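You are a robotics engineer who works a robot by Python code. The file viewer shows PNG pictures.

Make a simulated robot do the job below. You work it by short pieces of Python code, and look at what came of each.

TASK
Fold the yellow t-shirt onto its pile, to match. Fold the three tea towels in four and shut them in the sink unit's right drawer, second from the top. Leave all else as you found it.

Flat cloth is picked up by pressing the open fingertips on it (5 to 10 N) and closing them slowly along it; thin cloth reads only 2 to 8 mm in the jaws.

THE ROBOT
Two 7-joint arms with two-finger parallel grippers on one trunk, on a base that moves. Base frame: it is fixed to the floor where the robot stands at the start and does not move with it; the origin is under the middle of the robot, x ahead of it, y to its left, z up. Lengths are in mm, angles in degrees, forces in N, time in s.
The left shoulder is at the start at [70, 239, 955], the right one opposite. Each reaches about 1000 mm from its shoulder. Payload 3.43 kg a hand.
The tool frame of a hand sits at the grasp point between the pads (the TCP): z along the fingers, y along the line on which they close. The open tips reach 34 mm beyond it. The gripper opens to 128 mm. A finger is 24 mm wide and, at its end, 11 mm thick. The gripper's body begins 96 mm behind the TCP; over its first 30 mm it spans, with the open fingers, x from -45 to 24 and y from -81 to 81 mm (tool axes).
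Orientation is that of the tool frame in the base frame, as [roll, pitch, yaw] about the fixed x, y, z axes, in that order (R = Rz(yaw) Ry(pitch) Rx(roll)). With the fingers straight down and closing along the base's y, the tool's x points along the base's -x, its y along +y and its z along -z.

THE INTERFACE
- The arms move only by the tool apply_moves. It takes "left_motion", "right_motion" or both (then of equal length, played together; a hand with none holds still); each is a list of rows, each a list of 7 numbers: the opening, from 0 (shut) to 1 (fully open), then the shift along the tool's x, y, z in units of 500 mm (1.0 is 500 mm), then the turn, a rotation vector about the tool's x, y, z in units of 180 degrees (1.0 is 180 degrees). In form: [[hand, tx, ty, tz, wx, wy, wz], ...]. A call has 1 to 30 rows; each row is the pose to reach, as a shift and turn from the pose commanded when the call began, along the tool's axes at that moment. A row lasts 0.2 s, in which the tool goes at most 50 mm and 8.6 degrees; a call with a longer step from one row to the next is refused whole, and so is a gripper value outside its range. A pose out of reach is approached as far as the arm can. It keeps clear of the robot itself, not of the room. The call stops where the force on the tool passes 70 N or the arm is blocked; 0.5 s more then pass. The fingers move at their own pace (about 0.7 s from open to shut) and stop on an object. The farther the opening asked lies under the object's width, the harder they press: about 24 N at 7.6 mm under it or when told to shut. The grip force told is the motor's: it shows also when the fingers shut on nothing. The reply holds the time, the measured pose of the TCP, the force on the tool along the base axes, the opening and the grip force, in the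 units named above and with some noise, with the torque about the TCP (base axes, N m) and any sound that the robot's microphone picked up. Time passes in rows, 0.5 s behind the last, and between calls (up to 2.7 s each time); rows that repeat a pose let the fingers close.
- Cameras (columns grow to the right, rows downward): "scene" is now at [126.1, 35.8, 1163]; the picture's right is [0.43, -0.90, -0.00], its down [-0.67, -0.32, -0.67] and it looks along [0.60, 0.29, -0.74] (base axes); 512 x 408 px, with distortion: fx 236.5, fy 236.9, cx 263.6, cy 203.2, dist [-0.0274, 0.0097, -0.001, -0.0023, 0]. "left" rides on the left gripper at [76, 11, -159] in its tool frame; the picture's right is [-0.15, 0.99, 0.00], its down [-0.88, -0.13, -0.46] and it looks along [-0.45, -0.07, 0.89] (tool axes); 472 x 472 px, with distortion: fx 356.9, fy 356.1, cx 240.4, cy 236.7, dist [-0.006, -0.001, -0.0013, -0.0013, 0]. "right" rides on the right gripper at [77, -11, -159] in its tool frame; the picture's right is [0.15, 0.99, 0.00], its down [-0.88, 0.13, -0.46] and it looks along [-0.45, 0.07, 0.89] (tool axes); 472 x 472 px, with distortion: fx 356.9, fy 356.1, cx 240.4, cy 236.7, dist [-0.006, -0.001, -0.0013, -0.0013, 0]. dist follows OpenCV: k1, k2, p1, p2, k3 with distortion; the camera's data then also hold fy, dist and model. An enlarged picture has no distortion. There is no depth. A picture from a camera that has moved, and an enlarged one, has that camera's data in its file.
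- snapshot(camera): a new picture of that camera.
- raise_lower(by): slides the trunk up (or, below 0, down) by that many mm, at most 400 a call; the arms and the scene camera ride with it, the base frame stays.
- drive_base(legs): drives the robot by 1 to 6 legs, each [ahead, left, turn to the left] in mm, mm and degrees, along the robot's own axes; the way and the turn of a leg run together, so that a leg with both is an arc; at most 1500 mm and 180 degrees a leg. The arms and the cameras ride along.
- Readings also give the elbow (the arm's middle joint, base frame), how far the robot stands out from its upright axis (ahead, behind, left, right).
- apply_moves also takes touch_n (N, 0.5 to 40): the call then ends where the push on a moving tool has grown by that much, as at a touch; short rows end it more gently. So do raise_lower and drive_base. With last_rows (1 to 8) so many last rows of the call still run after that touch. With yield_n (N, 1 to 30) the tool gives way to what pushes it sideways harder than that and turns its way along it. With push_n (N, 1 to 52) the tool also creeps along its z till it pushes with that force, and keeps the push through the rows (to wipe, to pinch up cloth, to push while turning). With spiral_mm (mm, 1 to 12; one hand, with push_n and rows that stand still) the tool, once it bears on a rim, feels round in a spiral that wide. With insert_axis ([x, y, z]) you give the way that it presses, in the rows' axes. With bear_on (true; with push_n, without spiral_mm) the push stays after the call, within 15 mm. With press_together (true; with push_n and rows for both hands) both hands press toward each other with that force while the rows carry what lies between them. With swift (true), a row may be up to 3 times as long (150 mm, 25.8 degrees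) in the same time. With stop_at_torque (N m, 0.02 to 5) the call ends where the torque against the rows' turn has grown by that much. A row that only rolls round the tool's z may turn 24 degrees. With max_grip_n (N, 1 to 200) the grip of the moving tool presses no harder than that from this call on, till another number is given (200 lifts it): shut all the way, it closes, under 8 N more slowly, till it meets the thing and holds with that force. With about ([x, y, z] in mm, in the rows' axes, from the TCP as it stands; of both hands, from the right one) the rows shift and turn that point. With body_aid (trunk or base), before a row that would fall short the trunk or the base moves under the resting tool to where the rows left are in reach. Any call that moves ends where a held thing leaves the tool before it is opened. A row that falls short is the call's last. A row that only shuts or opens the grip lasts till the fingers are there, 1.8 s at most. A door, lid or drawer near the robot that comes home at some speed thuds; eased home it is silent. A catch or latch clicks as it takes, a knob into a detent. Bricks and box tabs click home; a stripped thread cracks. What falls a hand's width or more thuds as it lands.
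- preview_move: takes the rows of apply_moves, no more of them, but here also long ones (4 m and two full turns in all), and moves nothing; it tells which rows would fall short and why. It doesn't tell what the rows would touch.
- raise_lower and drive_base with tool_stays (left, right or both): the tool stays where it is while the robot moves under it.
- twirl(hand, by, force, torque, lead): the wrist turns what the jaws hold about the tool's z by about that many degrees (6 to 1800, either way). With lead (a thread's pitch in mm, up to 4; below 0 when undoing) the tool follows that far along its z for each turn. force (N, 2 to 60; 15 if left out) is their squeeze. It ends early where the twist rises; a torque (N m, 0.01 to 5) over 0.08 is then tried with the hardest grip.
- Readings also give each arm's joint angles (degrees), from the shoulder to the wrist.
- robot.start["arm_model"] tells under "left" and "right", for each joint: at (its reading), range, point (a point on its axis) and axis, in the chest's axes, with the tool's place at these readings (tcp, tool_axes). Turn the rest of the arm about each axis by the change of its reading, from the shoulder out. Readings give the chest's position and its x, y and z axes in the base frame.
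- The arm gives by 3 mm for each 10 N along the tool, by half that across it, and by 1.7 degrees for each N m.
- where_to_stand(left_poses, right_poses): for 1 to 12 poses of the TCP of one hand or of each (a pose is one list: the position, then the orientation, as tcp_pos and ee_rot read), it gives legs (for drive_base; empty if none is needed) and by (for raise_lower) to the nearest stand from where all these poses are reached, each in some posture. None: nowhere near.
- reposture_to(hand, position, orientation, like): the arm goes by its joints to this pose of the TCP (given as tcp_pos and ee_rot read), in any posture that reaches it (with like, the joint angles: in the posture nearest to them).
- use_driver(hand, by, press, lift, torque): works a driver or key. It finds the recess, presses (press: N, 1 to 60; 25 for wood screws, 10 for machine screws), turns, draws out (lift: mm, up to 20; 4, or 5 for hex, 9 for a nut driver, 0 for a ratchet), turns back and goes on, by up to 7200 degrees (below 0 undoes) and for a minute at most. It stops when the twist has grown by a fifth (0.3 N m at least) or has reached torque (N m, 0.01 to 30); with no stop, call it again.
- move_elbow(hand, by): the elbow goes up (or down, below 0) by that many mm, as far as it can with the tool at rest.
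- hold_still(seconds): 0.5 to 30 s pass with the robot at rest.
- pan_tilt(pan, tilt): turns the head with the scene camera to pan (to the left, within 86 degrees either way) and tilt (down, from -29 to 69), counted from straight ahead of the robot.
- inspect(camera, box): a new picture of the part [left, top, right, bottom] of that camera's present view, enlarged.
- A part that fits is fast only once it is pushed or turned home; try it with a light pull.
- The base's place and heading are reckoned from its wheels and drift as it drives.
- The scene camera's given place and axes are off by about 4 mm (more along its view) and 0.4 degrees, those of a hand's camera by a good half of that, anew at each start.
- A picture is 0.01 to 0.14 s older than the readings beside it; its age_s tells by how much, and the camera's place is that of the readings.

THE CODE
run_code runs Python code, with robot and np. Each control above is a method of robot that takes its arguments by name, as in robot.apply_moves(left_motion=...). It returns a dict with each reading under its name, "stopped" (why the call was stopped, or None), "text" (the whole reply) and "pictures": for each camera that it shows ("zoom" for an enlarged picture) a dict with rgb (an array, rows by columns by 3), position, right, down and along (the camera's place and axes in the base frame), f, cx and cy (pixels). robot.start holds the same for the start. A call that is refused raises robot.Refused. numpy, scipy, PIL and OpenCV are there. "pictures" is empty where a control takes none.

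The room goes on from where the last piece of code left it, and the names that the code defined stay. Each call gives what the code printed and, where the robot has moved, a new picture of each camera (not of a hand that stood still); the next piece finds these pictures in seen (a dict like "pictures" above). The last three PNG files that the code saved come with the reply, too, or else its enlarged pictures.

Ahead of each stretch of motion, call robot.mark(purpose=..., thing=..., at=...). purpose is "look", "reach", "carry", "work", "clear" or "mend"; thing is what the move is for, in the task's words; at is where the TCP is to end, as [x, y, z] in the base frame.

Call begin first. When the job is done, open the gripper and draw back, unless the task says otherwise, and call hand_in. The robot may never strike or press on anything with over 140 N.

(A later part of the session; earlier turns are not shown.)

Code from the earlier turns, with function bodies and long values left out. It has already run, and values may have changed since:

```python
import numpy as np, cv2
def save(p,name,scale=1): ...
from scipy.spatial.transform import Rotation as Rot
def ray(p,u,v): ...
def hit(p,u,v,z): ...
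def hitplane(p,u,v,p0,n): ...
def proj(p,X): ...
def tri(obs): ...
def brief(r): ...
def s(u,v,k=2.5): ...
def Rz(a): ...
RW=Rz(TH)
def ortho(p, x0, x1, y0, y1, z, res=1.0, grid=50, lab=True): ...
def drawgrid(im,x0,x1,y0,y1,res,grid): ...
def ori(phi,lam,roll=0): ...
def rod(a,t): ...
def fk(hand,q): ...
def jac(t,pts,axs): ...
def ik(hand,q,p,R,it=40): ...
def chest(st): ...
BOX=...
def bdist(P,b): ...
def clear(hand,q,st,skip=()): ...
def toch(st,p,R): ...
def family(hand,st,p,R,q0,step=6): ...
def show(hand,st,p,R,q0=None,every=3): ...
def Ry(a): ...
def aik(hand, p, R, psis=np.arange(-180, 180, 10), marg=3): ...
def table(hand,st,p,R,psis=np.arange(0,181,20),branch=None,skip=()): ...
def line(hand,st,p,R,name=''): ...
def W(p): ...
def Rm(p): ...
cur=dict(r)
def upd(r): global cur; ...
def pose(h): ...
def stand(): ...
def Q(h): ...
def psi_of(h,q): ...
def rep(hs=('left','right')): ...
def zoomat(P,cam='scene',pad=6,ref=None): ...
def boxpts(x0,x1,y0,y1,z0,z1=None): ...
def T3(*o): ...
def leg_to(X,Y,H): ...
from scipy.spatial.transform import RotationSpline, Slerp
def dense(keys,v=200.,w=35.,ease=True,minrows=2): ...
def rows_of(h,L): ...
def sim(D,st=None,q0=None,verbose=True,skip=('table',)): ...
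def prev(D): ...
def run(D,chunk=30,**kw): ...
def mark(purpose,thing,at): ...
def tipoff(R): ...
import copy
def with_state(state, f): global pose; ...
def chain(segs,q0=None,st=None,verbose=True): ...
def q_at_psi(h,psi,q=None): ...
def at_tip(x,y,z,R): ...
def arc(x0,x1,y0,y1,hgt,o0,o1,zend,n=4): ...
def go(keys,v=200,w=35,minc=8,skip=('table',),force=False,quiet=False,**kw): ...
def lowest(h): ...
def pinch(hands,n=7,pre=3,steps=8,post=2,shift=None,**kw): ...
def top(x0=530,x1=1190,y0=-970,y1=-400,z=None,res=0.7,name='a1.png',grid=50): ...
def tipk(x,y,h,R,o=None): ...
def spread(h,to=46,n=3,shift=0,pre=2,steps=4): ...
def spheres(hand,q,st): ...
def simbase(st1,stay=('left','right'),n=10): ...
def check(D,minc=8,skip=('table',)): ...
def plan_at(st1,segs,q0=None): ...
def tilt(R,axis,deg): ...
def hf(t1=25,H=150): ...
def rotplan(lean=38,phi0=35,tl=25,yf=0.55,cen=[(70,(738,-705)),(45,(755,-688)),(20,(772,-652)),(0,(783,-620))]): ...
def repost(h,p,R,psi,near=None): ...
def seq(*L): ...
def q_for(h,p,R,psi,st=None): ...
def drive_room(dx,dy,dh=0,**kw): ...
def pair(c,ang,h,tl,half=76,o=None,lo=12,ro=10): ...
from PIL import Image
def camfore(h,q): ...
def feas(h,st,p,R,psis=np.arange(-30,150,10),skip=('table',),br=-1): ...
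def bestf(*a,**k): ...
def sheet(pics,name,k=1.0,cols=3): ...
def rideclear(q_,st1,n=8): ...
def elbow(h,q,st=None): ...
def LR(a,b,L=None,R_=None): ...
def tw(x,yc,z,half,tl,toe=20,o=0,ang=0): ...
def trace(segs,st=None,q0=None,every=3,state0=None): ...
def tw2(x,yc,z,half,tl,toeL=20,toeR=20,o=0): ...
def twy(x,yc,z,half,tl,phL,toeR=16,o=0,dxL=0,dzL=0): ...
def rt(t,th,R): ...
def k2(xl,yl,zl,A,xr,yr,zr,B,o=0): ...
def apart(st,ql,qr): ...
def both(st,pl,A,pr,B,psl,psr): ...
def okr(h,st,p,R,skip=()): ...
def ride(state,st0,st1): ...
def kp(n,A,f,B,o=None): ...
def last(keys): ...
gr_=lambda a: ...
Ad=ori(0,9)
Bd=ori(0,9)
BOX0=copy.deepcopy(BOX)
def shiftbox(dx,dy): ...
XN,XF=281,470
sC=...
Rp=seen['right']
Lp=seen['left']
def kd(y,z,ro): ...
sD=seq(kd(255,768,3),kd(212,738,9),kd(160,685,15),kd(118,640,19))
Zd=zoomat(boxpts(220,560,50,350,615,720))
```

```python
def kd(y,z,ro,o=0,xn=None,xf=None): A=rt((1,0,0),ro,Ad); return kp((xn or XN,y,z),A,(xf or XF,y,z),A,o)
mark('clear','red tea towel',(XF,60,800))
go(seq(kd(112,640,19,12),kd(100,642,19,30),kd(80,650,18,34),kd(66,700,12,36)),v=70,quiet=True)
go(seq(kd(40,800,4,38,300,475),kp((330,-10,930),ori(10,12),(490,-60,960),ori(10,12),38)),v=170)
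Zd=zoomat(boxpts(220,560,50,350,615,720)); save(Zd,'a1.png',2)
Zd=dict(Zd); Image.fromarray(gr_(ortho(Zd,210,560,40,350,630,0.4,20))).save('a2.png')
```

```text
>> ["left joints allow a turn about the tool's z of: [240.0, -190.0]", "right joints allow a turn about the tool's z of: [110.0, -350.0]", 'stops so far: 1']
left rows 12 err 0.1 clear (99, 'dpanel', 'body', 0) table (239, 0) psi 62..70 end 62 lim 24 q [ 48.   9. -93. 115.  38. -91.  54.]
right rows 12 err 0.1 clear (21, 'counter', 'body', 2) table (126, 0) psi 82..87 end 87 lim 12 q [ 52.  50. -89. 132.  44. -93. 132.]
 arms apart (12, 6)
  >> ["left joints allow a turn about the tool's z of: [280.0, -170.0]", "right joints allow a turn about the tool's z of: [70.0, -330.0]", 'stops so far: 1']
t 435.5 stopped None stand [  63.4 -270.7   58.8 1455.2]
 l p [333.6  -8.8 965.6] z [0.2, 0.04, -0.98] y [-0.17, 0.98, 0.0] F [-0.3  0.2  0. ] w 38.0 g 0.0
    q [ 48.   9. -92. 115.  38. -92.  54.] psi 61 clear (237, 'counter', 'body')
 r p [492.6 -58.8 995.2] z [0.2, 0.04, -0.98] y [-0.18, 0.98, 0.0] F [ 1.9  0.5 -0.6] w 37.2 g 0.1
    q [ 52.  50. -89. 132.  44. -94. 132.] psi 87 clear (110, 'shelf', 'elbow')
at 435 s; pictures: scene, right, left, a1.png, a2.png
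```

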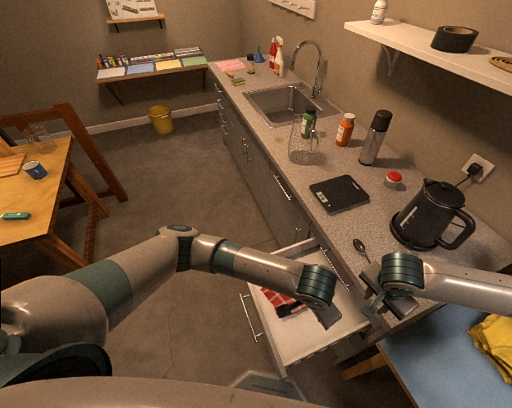

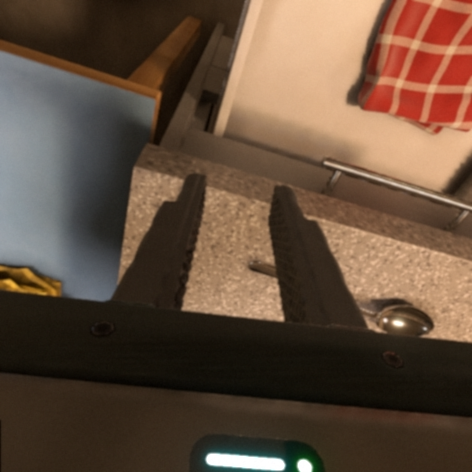

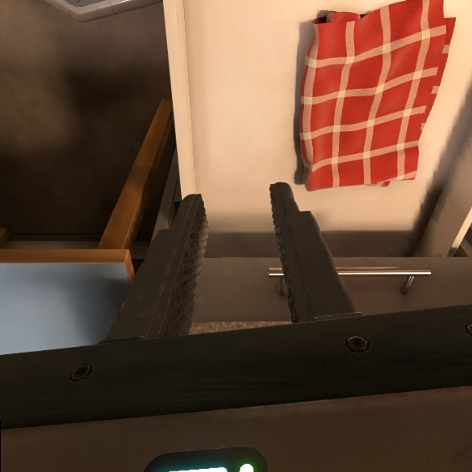

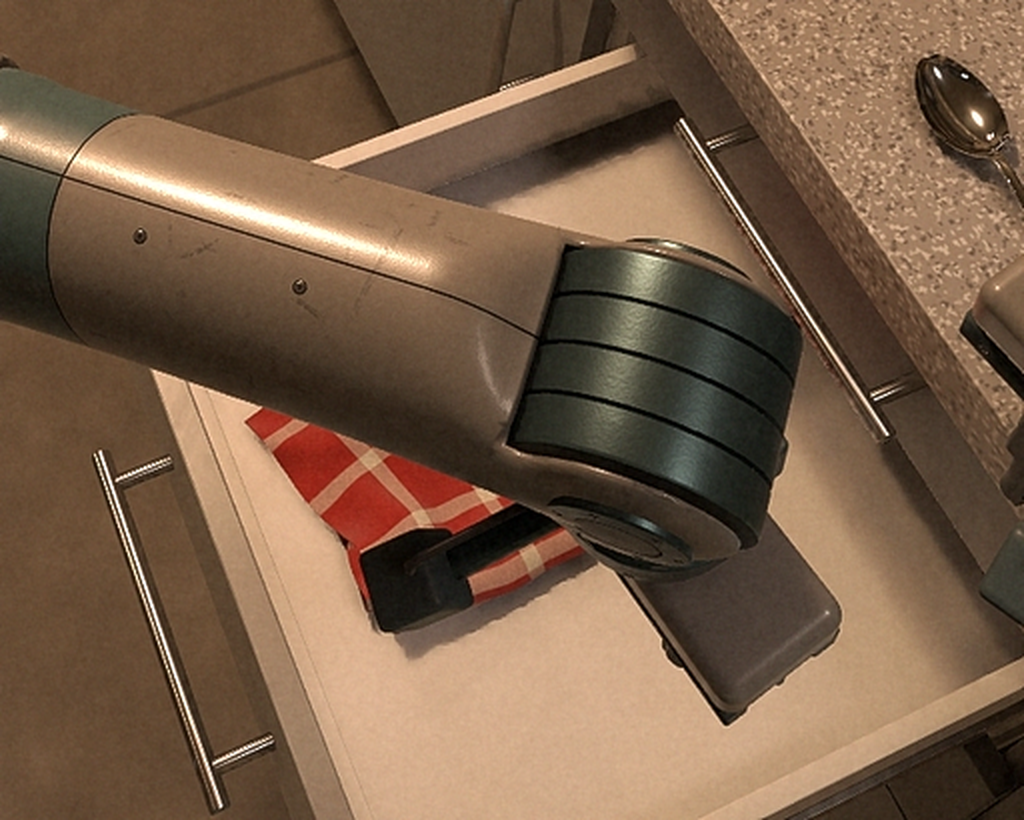

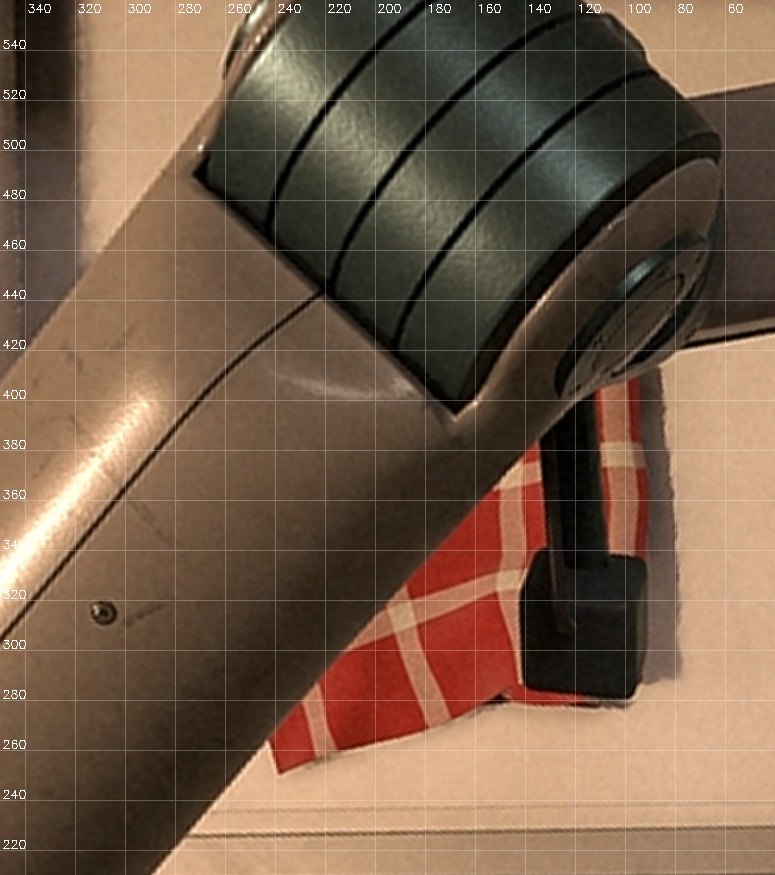

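```python
a=robot.inspect(camera='left',box=[250,0,472,222])['pictures']['zoom']; save(a,'a1.png',2)
Image.fromarray(gr_(ortho(seen['left'],220,560,40,330,630,0.4,20))).save('a2.png')
Lp=seen['left'];Rp=seen['right']
print(T3((Lp,305,190),(Rp,361,107)),T3((Lp,384,186),(Rp,436,134)),T3((Lp,431,273),(Rp,472,208)),T3((Lp,269,274),(Rp,324,162)))
```

```text
([499.9, 100.7, 655.1], [0.9, 0.9]) ([502.5, 227.6, 637.9], [0.4, 0.4]) ([530.0, 233.1, 793.6], [8.3, 8.3]) ([526.9, 35.5, 803.1], [0.6, 0.6])
at 435 s; pictures: a1.png, a2.png
```

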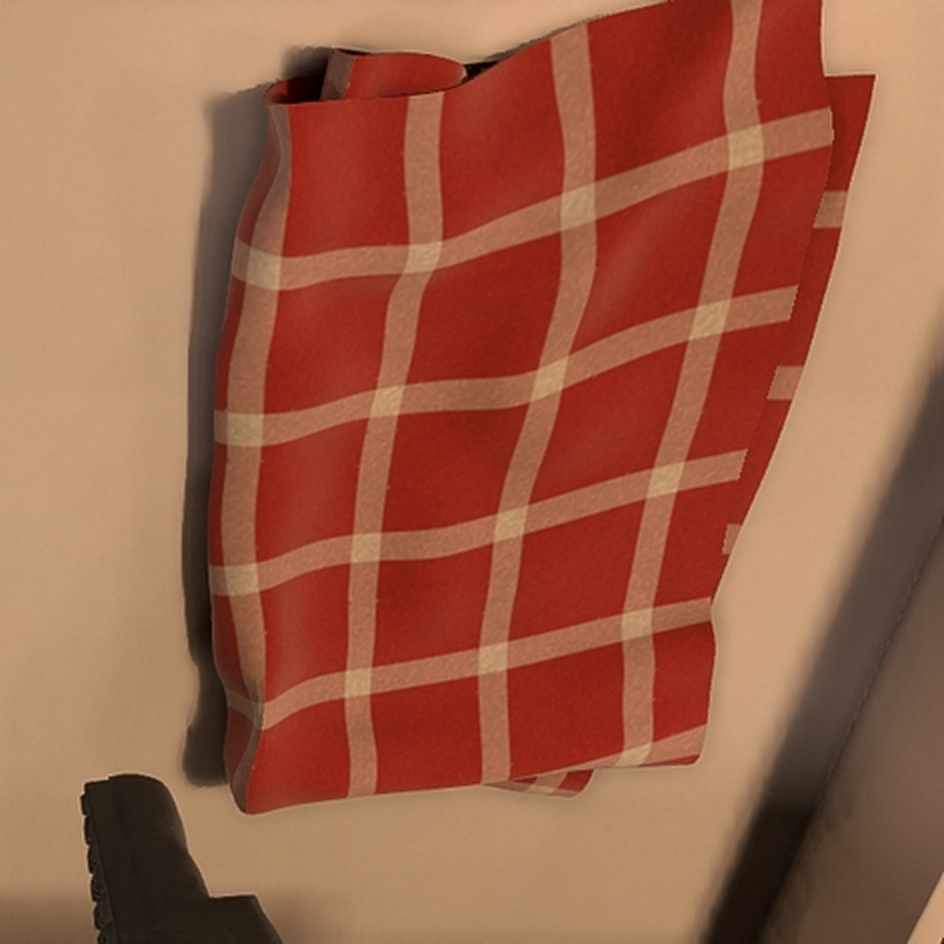

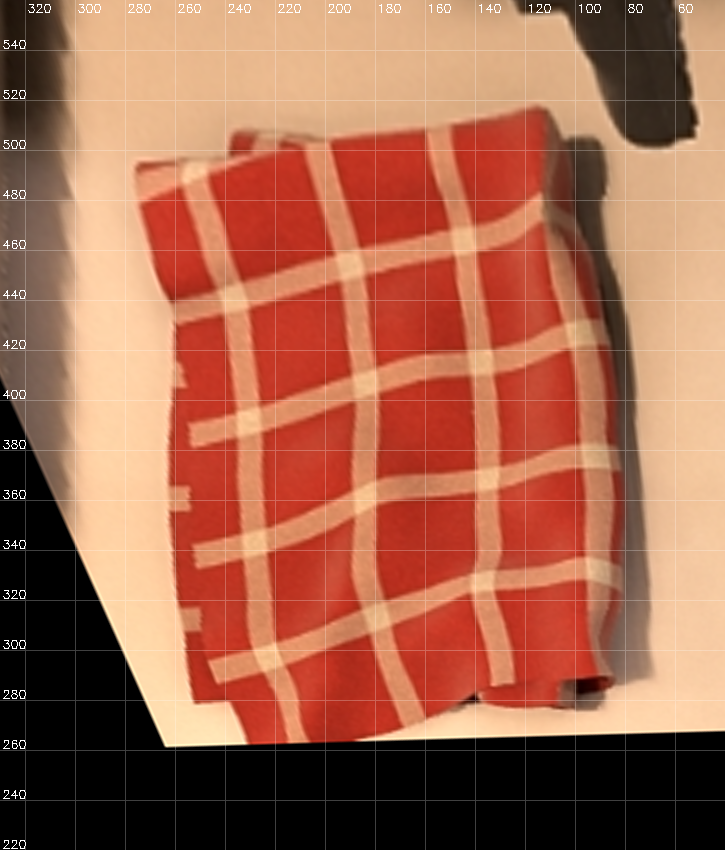

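```python
stG=(130,-375,-8,1456)
GL=ori(-20,12); GR=ori(20,12)
tgt={'left':(at_tip(903,-436,1240,GL),GL,40),'right':(at_tip(903,-592,1240,GR),GR,40)}
rel=ride(tgt,stG,stand()); print({h:v[0].round() for h,v in rel.items()})
def mid(h,u,dz):
    p0,R0_=pose(h); p1,R1,_=rel[h]; R=Slerp([0,1],Rot.from_matrix([R0_,R1]))(u).as_matrix()
    return (p0+(p1-p0)*u+[0,0,dz],R,40)
sG={h:[mid(h,0.45,35),rel[h]] for h in rel}
q1=trace([sG],every=3); chain([sG])
for u in np.linspace(0,1,7):
    st=np.array(stand())+(np.array(stG)-stand())*u; print(st.round(),[clear(h,q1[h],st) for h in q1],[ride(rel,stand(),st)[h][0].round() for h in q1])
```

```text
{'left': array([ 426.,  418., 1275.]), 'right': array([ 568.,  357., 1275.])}
0  |l [335  -4 971] q[ 48   9 -92 115  39 -92  53] psi62 cf19 239counter/body |r [ 494  -54 1001] q[ 53  50 -89 132  45 -94 131] psi87 cf41 111shelf/elbow
3  |l [ 350   67 1043] q[ 55  12 -83 116  48 -96  54] psi64 cf15 283counter/body |r [ 506   15 1068] q[ 63  47 -86 128  56 -94 115] psi85 cf38 127shelf/elbow
6  |l [ 369  157 1120] q[ 62  14 -74 110  57 -99  52] psi65 cf10 336counter/body |r [ 522  102 1138] q[ 73  42 -83 118  65 -93  94] psi83 cf33 161shelf/elbow
9  |l [ 391  253 1187] q[  70   15  -68   98   63 -100   48] psi65 cf5 353kettle/body |r [ 539  197 1198] q[ 81  35 -81 102  72 -91  67] psi82 cf24 175wshelf/elbow
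12  |l [ 413  356 1245] q[  77   13  -65   79   64 -100   41] psi65 cf0 386kettle/body |r [ 557  297 1249] q[ 86  25 -80  79  78 -88  36] psi81 cf9 210wshelf/elbow
15  |l [ 426  418 1275] q[ 82   9 -64  63  64 -98  35] psi65 cf-1 413kettle/body |r [ 568  357 1275] q[ 89  16 -79  59  81 -87  14] psi80 cf5 254wshelf/elbow

left rows 16 err 0.1 clear (239, 'counter', 'body', 0) table (350, 0) psi 62..65 end 65 lim 15 q [ 82.   9. -64.  63.  64. -98.  35.]
right rows 16 err 0.1 clear (111, 'shelf', 'elbow', 0) table (314, 0) psi 80..87 end 80 lim 12 q [ 89.  16. -79.  59.  81. -87.  14.]
 arms apart (14, 14)
[  63. -271.   59. 1455.] [(413, 'kettle', 'body'), (254, 'wshelf', 'elbow')] [array([ 426.,  418., 1275.]), array([ 568.,  357., 1275.])]
[  75. -288.   48. 1455.] [(288, 'kettle', 'body'), (172, 'wshelf', 'body')] [array([ 563.,  317., 1275.]), array([ 691.,  230., 1275.])]
[  86. -305.   37. 1455.] [(209, 'wshelf', 'body'), (76, 'wshelf', 'body')] [array([ 682.,  194., 1275.]), array([ 790.,   84., 1275.])]
[  97. -323.   25. 1456.] [(123, 'wshelf', 'body'), (10, 'wshelf', 'body')] [array([ 778.,   52., 1275.]), array([ 863.,  -76., 1275.])]
[ 108. -340.   14. 1456.] [(67, 'wshelf', 'body'), (108, 'wshelf', 'body')] [array([ 849., -104., 1275.]), array([ 907., -246., 1275.])]
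[ 119. -358.    3. 1456.] [(107, 'wshelf', 'body'), (183, 'shelf', 'body')] [array([ 892., -269., 1275.]), array([ 922., -420., 1275.])]
[ 130. -375.   -8. 1456.] [(183, 'shelf', 'body'), (82, 'wallR', 'elbow')] [array([ 906., -437., 1275.]), array([ 906., -591., 1275.])]
at 435 s; pictures: none, as the robot has not moved
```

```python
mark('reach','green tea towel',tgt['right'][0])
go(sG,v=220,w=38,quiet=True); rep()
stM=(58,-290,6,1456); q1={h:Q(h) for h in rel}; s0=np.array(stand())
shiftbox(0,0)
worst=min(min(clear(h,q1[h],a+(np.array(b)-a)*u) for h in q1) for a,b in ((s0,stM),(np.array(stM),stG)) for u in np.linspace(0,1,12)); print(worst)
def legs_via(*sts):
    out=[]; o=cur['robot x, y, heading']; p=Rm([o[0],o[1],0])[:2]; h0=o[2]-np.degrees(np.arctan2(RW[1,0],RW[0,0]))
    for X,Y,H in sts:
        dh=H-h0; d=Rz(np.radians(h0+dh/2)).T@np.array([X-p[0],Y-p[1],0])
        if abs(dh)>1e-3: d*=(np.radians(dh)/2)/np.sin(np.radians(dh)/2)
        out.append([round(float(d[0]),1),round(float(d[1]),1),round(float(dh),1)]); p=np.array([X,Y]); h0=H
    return out
assert worst[0]>35
r=upd(robot.drive_base(legs=legs_via((stM[0]-6,stM[1],stM[2]),(stG[0]-10,stG[1],stG[2])))); rep()
LA=robot.snapshot(camera='left')['pictures']['left']; RA=robot.snapshot(camera='right')['pictures']['right']
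Image.fromarray(np.hstack([LA['rgb'],RA['rgb']])).resize((1888,944),Image.LANCZOS).save('hands.png')
Z_=zoomat(boxpts(870,1100,-630,-395,1150,1200)); save(Z_,'a2.png',2)
```

```text
>> ["left joints allow a turn about the tool's z of: [210.0, -150.0]", "right joints allow a turn about the tool's z of: [160.0, -180.0]", 'stops so far: 1']
t 439.5 stopped None stand [  63.7 -266.9   58.8 1455. ]
 l p [ 425.7  419.2 1272.7] z [0.14, 0.15, -0.98] y [-0.73, 0.69, -0.0] F [-0.5 -0.2 -0.2] w 38.0 g 0.1
    q [ 82.  10. -64.  64.  64. -99.  36.] psi 65 clear (415, 'kettle', 'body')
 r p [ 567.8  358.1 1274.1] z [0.01, 0.21, -0.98] y [-1.0, 0.06, -0.0] F [ 2.3 -0.2  0.8] w 40.1 g 0.2
    q [ 89.  17. -78.  61.  80. -88.  15.] psi 79 clear (249, 'wshelf', 'elbow')
(55, 'wshelf', 'body')
t 444.1 stopped None stand [ 125.6 -374.7   -9.9 1455.1]
 l p [ 895.9 -461.1 1272.9] z [0.19, -0.08, -0.98] y [0.38, 0.93, -0.01] F [0.1 0.1 0. ] w 38.0 g 0.0
    q [ 82.  10. -64.  65.  64. -99.  36.] psi 65 clear (187, 'shelf', 'body')
 r p [ 891.1 -616.8 1274.7] z [0.2, 0.06, -0.98] y [-0.31, 0.95, -0.0] F [ 1.1 -0.9 -0.3] w 40.1 g 0.0
    q [ 89.  17. -78.  61.  80. -88.  15.] psi 79 clear (72, 'wallR', 'elbow')
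at 444 s; pictures: scene, right, left, hands.png, a2.png
```

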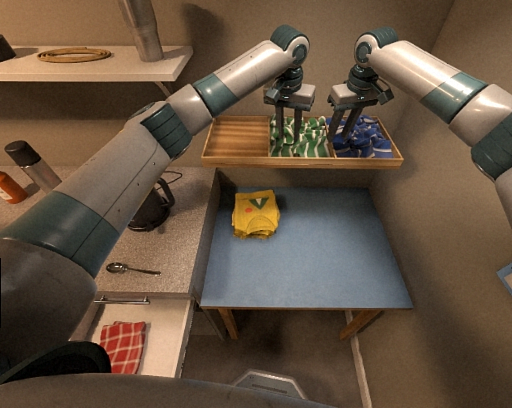

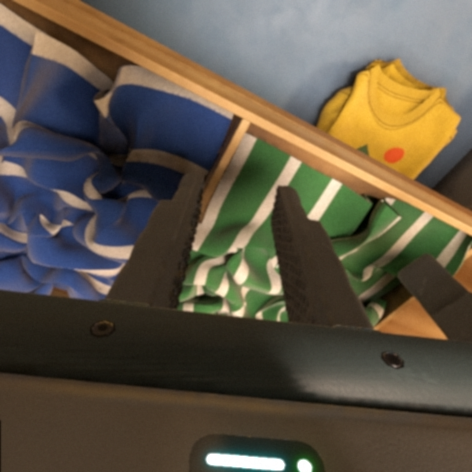

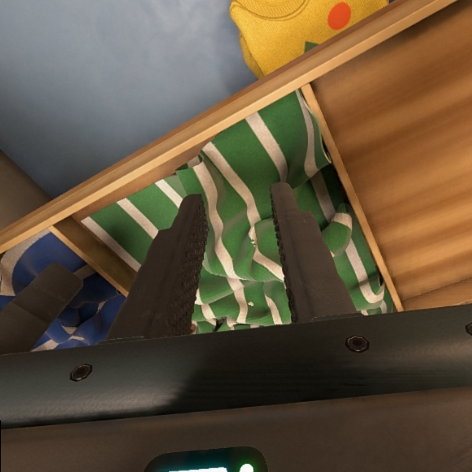

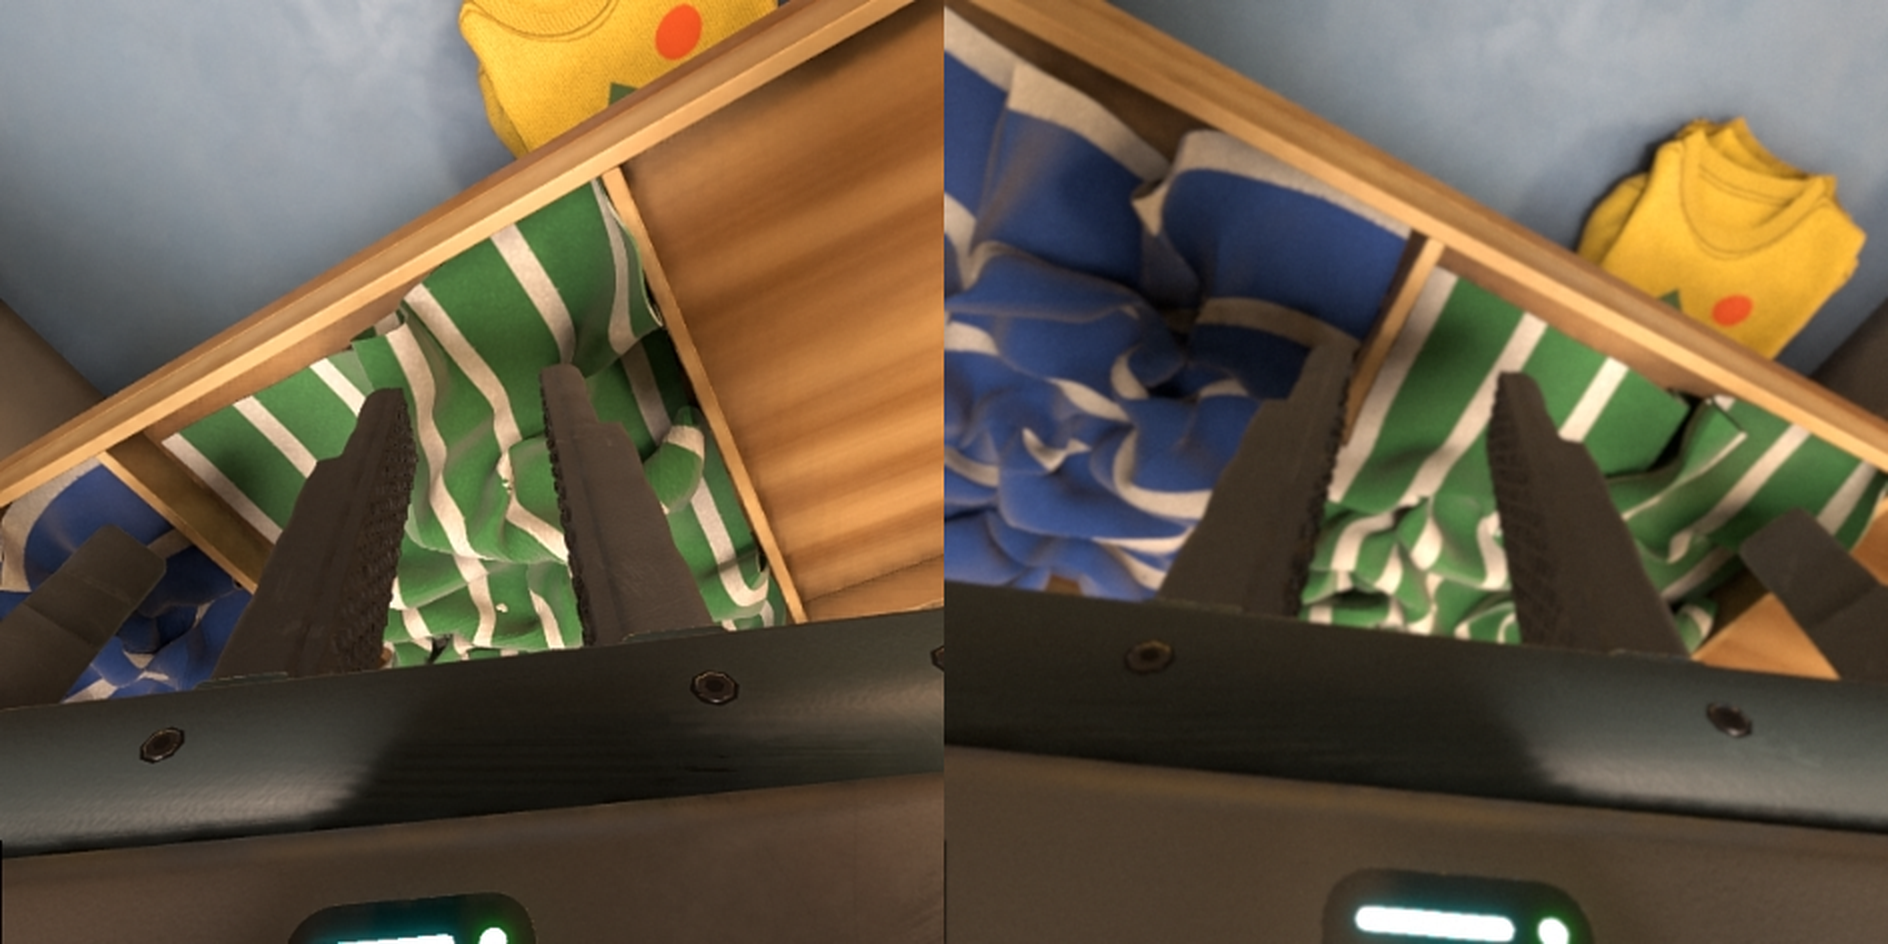

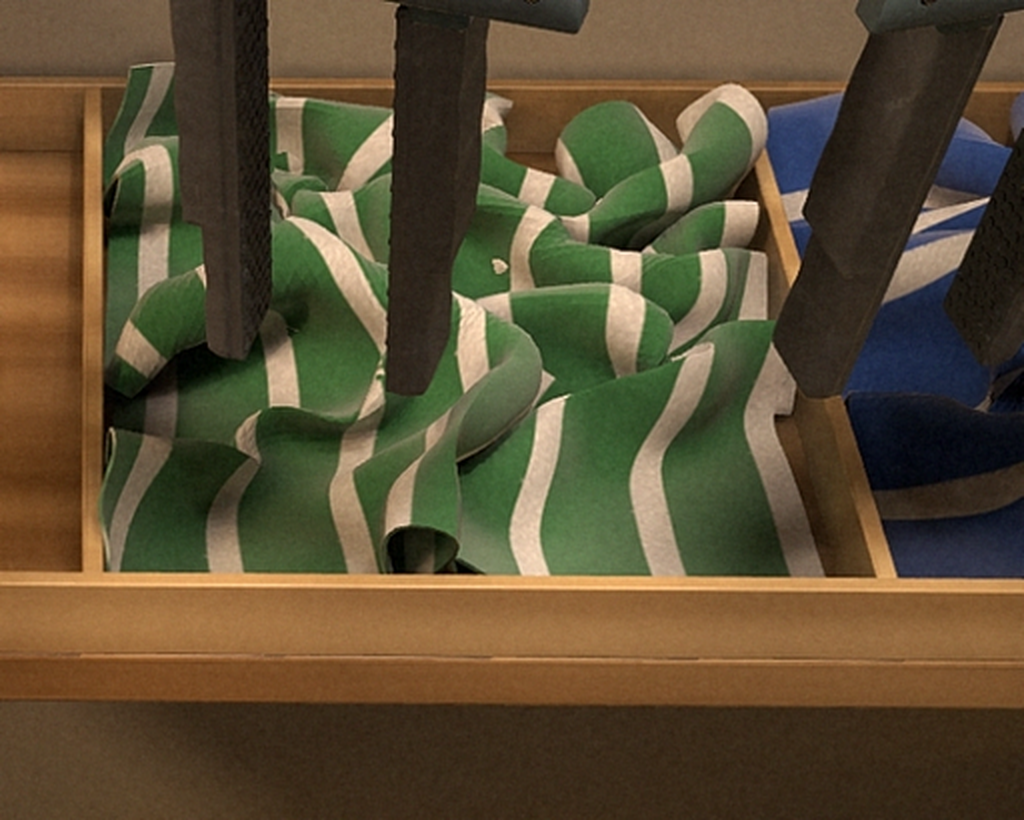

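```python
a=robot.inspect(camera='left',box=[230,70,360,200])['pictures']['zoom']; save(a,'a1.png',2); ZL=a
b=zoomat(boxpts(880,990,-460,-395,1150,1200),pad=2); save(b,'a2.png',2)
print('divL junction',T3((LA,*s(601,178,2)),(Z_,*s(102,574,2))),Rm(hit(LA,*s(601,178,2),1180)).round(1))
print('divR junction (green side)',LR((115,447),(1447,247)),'(blue side)',LR((97,456),(1428,237)))
print('corner R',LR((162,441),(1440,268)),'stripe2 end',LR((243,401),(1537,317)),'stripe3 end',LR((317,363),(1615,363)))
a=ortho(LA,860,1000,-640,-390,1161,0.28,20); b=ortho(RA,860,1000,-640,-390,1161,0.28,20)
Image.fromarray(np.hstack([gr_(a),gr_(b)])).save('a3.png')
```

```text
divL junction ([879.0, -403.5, 1188.4], [3.1, 3.1]) [ 881.7 -406.5 1180. ]
divR junction (green side) ([877.1, -620.4, 1177.6], [0.8, 0.8]) (blue side) ([875.9, -628.0, 1180.0], [0.7, 0.7])
corner R ([891.2, -616.2, 1160.4], [0.6, 0.6]) stripe2 end ([893.4, -573.1, 1158.8], [1.4, 1.4]) stripe3 end ([895.3, -534.9, 1159.9], [0.7, 0.7])
at 444 s; pictures: a1.png, a2.png, a3.png
```

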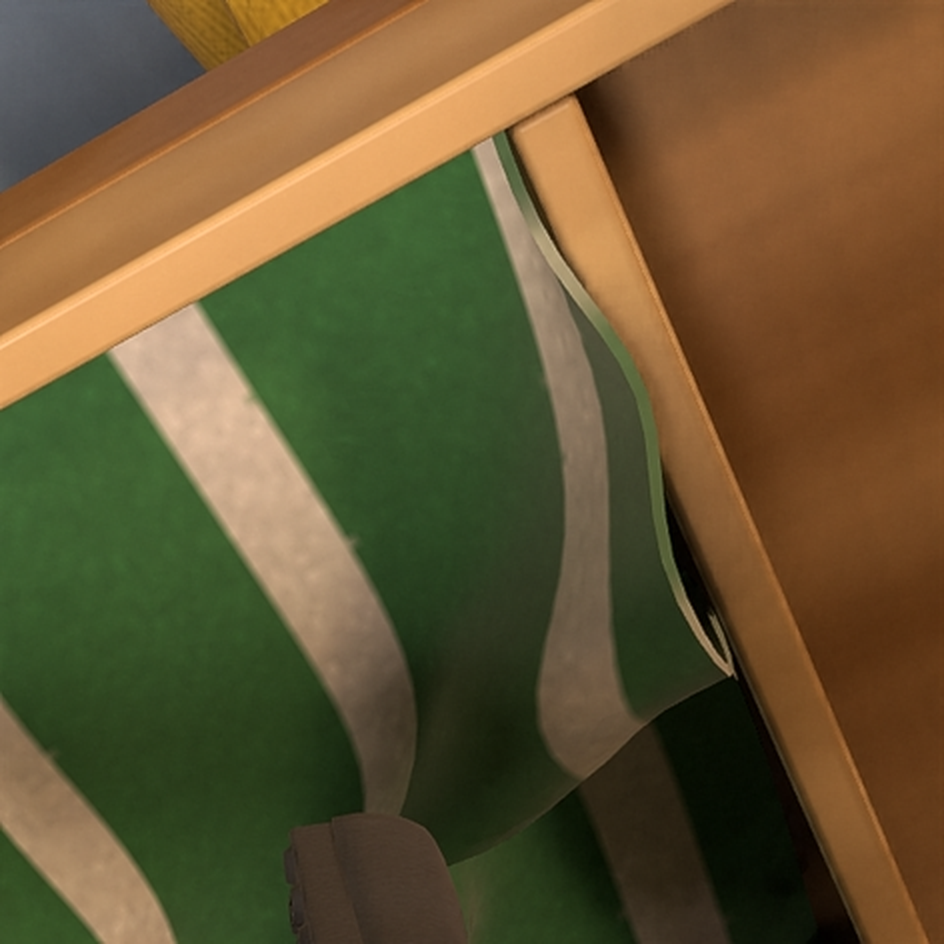

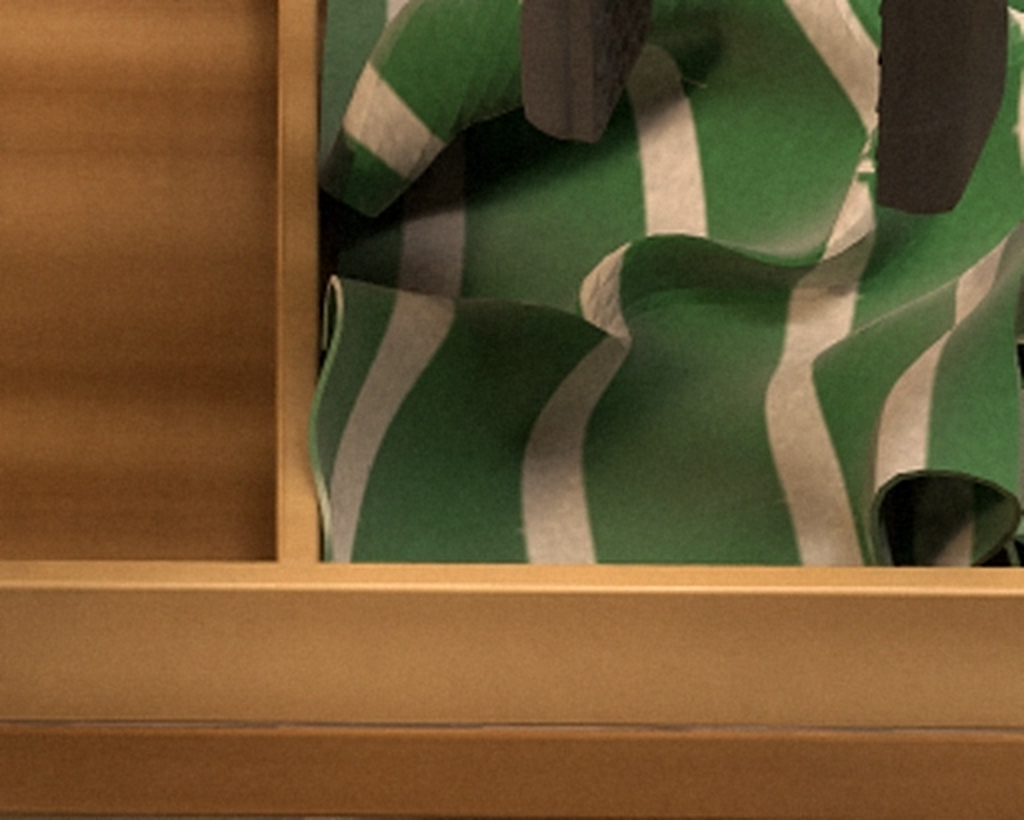

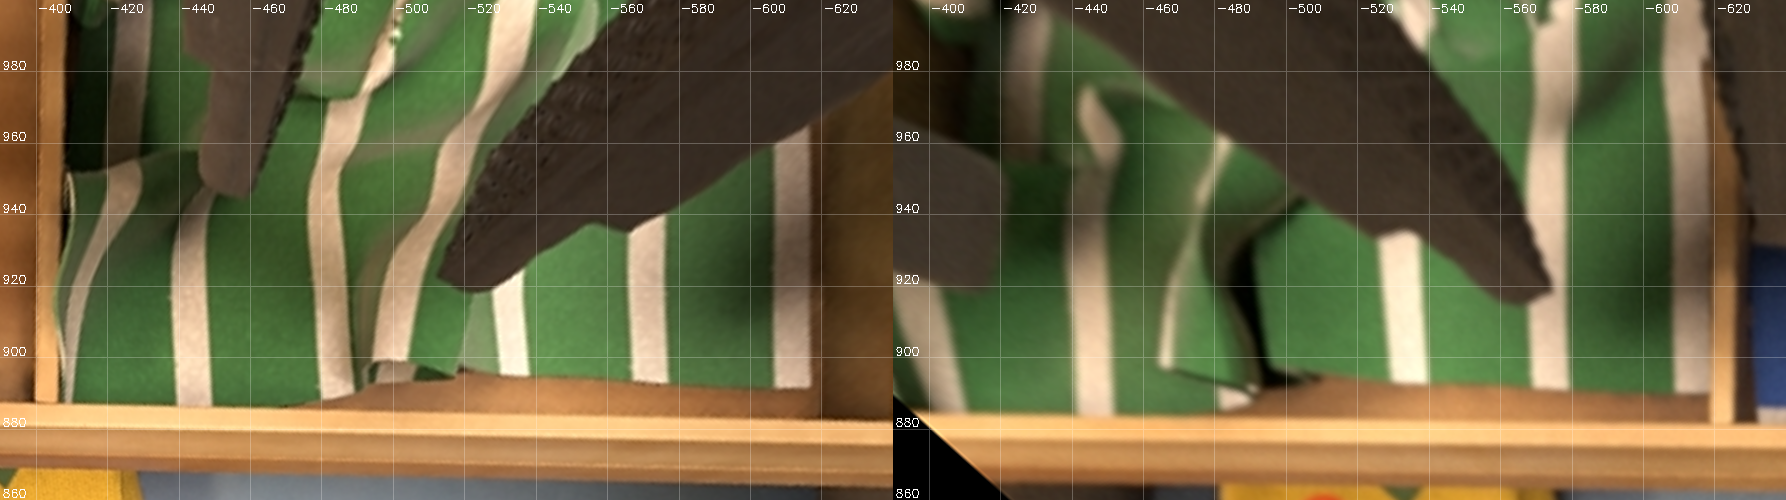

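```python
GL=ori(-24,13); GR=ori(24,13)
kd_={'left':[(at_tip(900,-446,1195,GL),GL,35),(at_tip(899,-445,1166,GL),GL,35)],'right':[(at_tip(905,-586,1195,GR),GR,37),(at_tip(905,-584,1166,GR),GR,37)]}
D=dense(kd_,v=90); sim(D); print(robot.preview_move(left_motion=rows_of('left',D['left']),right_motion=rows_of('right',D['right']))['text'][:600])
for sp in (130,120):
    k={'left':kd_['left'],'right':[(at_tip(905,-445-sp,1195,GR),GR,37)]*2}; D=dense(k,v=90); print(sp,robot.preview_move(left_motion=rows_of('left',D['left']),right_motion=rows_of('right',D['right']))['text'][:200])
```

```text
left rows 8 err 0.1 clear (108, 'shelf', 'body', 7) table (504, 7) psi 64..65 end 65 lim 17 q [ 76.  13. -66.  66.  61. -92.  33.]
right rows 8 err 0.1 clear (78, 'wallR', 'elbow', 0) table (510, 7) psi 79..79 end 79 lim 27 q [ 83.  12. -79.  55.  78. -81.   8.]
 arms apart (2, 5)
every row is in reach
130 every row is in reach
120 every row is in reach
at 444 s; pictures: scene
```

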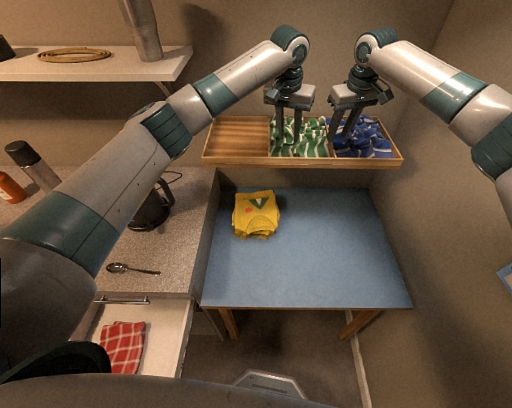

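```python
GL=ori(-23,11); GR=ori(23,11)
kd_={'left':[(at_tip(899,-446,1195,GL),GL,36),(at_tip(898,-445,1165,GL),GL,36)],'right':[(at_tip(904,-586,1195,GR),GR,38),(at_tip(904,-584,1165,GR),GR,38)]}
mark('reach','green tea towel',kd_['right'][-1][0]); go(kd_,v=90)
if max(np.abs(np.array(cur['left_wrist_force'])).max(),np.abs(np.array(cur['right_wrist_force'])).max())<5:
    r=pinch(('left','right'),n=7,pre=3,steps=3,post=1)
a=robot.inspect(camera='left',box=[130,90,350,310])['pictures']['zoom']; b=robot.inspect(camera='right',box=[130,90,350,310])['pictures']['zoom']
Image.fromarray(np.hstack([a['rgb'],b['rgb']])).resize((1888,944),Image.LANCZOS).save('hands.png')
```

```text
left rows 8 err 0.1 clear (108, 'shelf', 'body', 7) table (507, 7) psi 64..65 end 65 lim 17 q [ 76.  11. -66.  64.  62. -93.  33.]
right rows 8 err 0.1 clear (78, 'wallR', 'elbow', 0) table (510, 7) psi 79..79 end 79 lim 27 q [ 84.  11. -80.  52.  78. -83.   8.]
 arms apart (-3, 5)
  >> ["left joints allow a turn about the tool's z of: [210.0, -180.0]", "right joints allow a turn about the tool's z of: [170.0, -180.0]", 'stops so far: 1']
t 447.0 stopped None stand [ 126.3 -376.3   -9.9 1455. ]
 l p [ 900.9 -447.4 1199.7] z [0.18, -0.08, -0.98] y [0.39, 0.92, -0.0] F [-0.2  0.2  0.8] w 35.1 g 0.1
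    q [ 76.  12. -65.  65.  62. -94.  33.] psi 64 clear (115, 'shelf', 'body')
 r p [ 906.6 -585.1 1200.2] z [0.17, 0.07, -0.98] y [-0.39, 0.92, 0.0] F [-0.4 -0.2  0.5] w 37.2 g 0.1
    q [ 84.  12. -78.  54.  77. -84.   9.] psi 78 clear (110, 'wallR', 'elbow')
['stops so far: 1']
t 454.4 stopped None stand [ 124.  -376.    -9.9 1455.1]
 l p [ 901.6 -448.3 1196.8] z [0.18, -0.07, -0.98] y [0.39, 0.92, 0.0] F [-0.2 -0.3  7.1] w 2.7 g 6.3
    q [ 76.  11. -65.  64.  61. -94.  33.] psi 64 clear (111, 'shelf', 'body')
 r p [ 907.1 -584.2 1197.4] z [0.18, 0.07, -0.98] y [-0.39, 0.92, -0.0] F [-0.1 -2.1  7. ] w 5.5 g 4.3
    q [ 83.  11. -78.  53.  77. -83.   8.] psi 78 clear (112, 'wallR', 'elbow')
[array([ 898.6, -446.9, 1161.5]), array([ 904.1, -585.5, 1162.1])]
at 454 s; pictures: scene, right, left, hands.png
```

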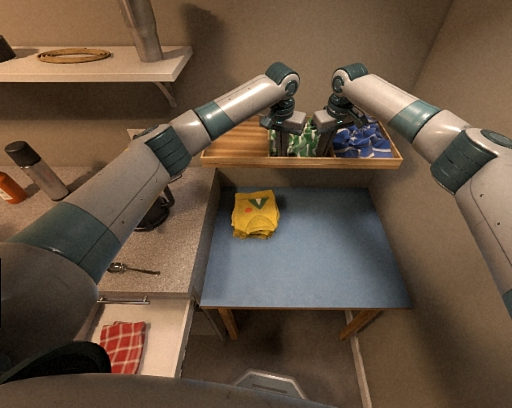

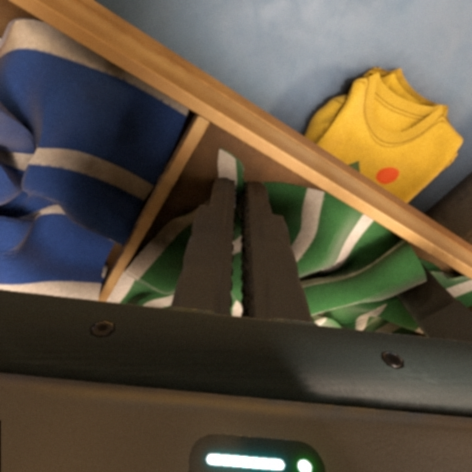

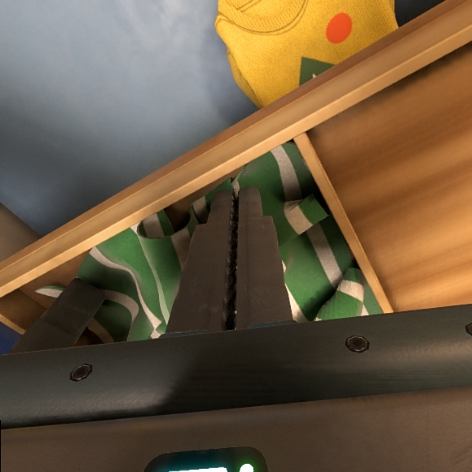

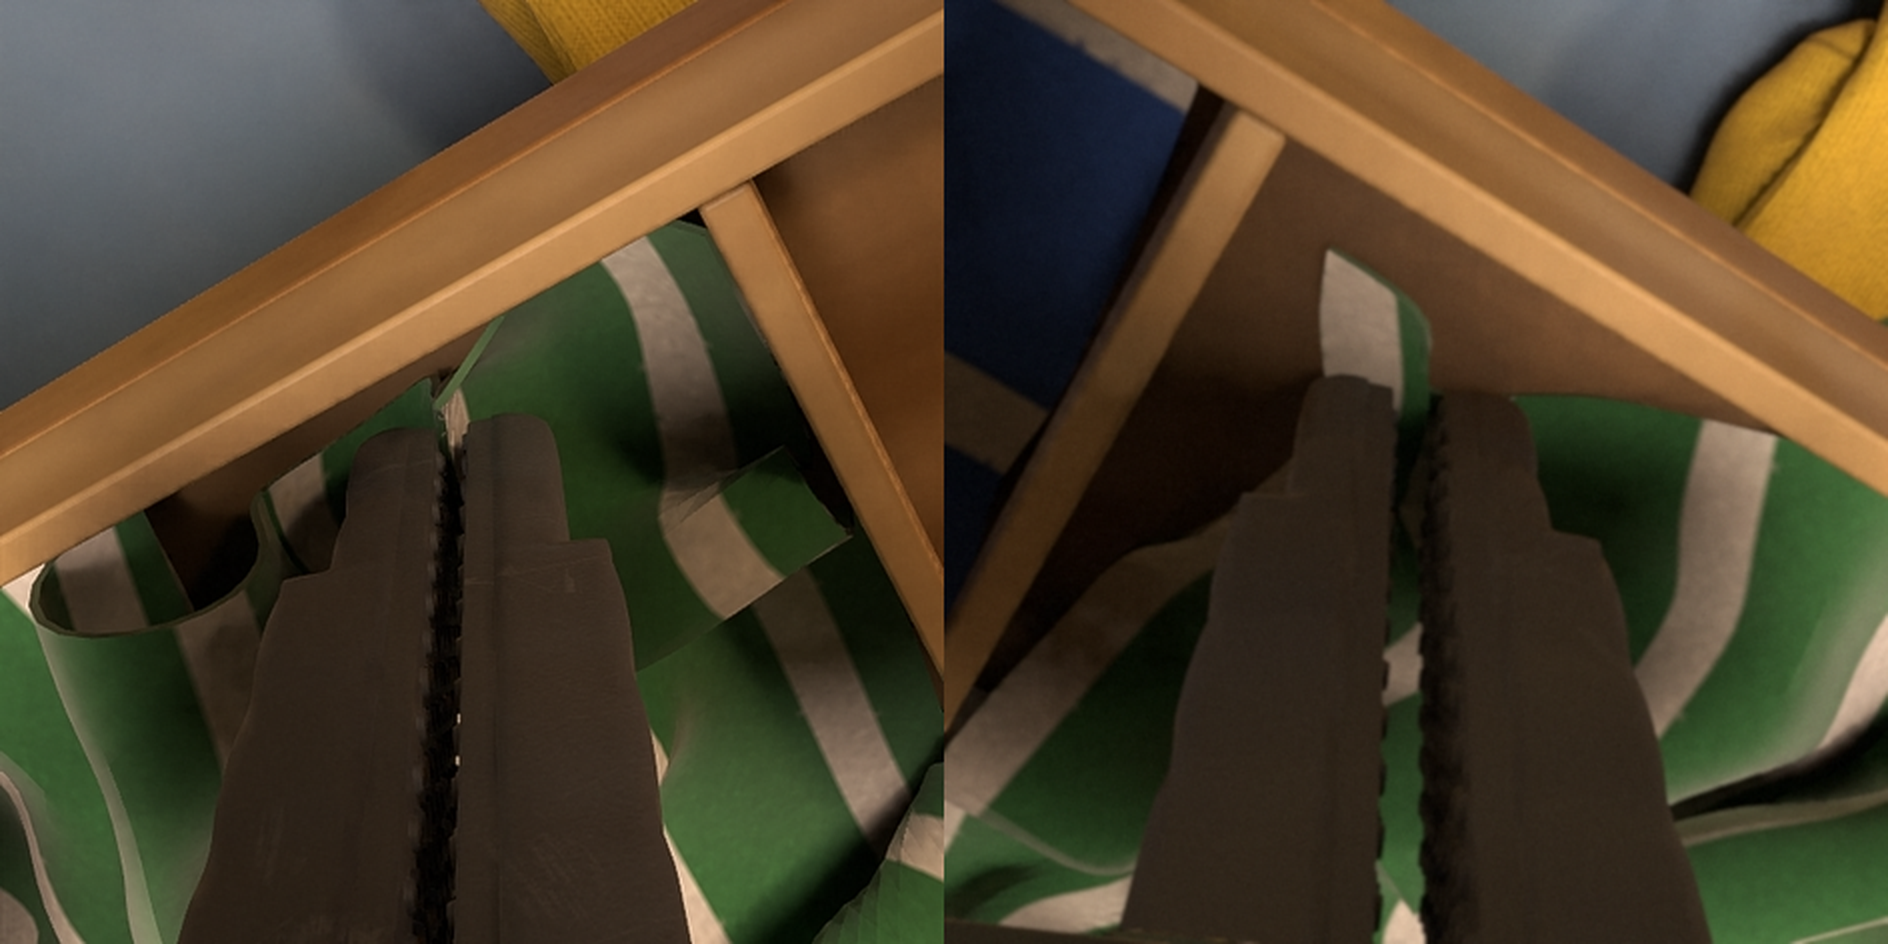

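```python
mark('carry','green tea towel',(870,-600,1420))
go({'left':[(at_tip(899,-447,1169,GL),GL,0)],'right':[(at_tip(904,-585,1169,GR),GR,0)]},v=15,quiet=True)
print(cur['left_width'],cur['left_grasp_force'],cur['right_width'],cur['right_grasp_force'])
s1=seq(tw2(897,-514,1240,76,15,23,23),tw2(880,-505,1385,84,24,23,20))
trace([s1],every=3)
go(s1,v=150,quiet=True); rep()
Z_=zoomat(boxpts(840,1000,-640,-380,1150,1420)); save(Z_,'a2.png',2)
```

```text
>> ["left joints allow a turn about the tool's z of: [210.0, -180.0]", "right joints allow a turn about the tool's z of: [170.0, -180.0]", 'stops so far: 1', 'stopped in row 5 (right hand): the held thing left the tool; the commanded pose is now the measured one']
STOPPED stopped in row 5 (right hand): the held thing left the tool; the commanded pose is now the measured one
2.5 5.8 0.0 18.7
0  |l [ 903 -447 1207] q[ 76  12 -64  64  61 -94  33] psi64 cf3 114shelf/body |r [ 907 -585 1207] q[ 84  11 -78  53  77 -84   8] psi78 cf10 112wallR/elbow
3  |l [ 896 -436 1293] q[ 81  15 -62  72  63 -99  36] psi64 cf-1 197wshelf/fore |r [ 895 -590 1293] q[ 88  16 -75  63  78 -87  13] psi76 cf6 77wallR/elbow
6  |l [ 881 -423 1395] q[  87   18  -58   80   65 -103   40] psi63 cf-4 201wshelf/fore |r [ 880 -591 1395] q[ 94  19 -72  71  80 -89  20] psi75 cf3 53wallR/elbow
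8  |l [ 876 -419 1420] q[  88   18  -58   81   65 -104   41] psi62 cf-5 203wshelf/elbow |r [ 876 -591 1420] q[ 96  20 -71  72  80 -90  21] psi74 cf2 50wallR/elbow

  >> ["left joints allow a turn about the tool's z of: [210.0, -140.0]", "right joints allow a turn about the tool's z of: [150.0, -190.0]", 'stops so far: 1']
t 459.2 stopped None stand [ 126.1 -376.2   -9.9 1454.2]
 l p [ 875.5 -420.3 1419.9] z [0.37, -0.16, -0.91] y [0.39, 0.92, -0.0] F [-0.1  0.4 -0.6] w 2.5 g 6.2
    q [  91.   19.  -61.   82.   68. -102.   42.] psi 66 clear (206, 'wshelf', 'elbow')
 r p [ 875.  -590.7 1419.9] z [0.38, 0.14, -0.91] y [-0.34, 0.94, -0.0] F [ 1.6 -1.2 -0.4] w 0.0 g 19.3
    q [ 96.  20. -71.  73.  80. -90.  21.] psi 74 clear (47, 'wallR', 'elbow')
at 459 s; pictures: scene, right, left, a2.png
```

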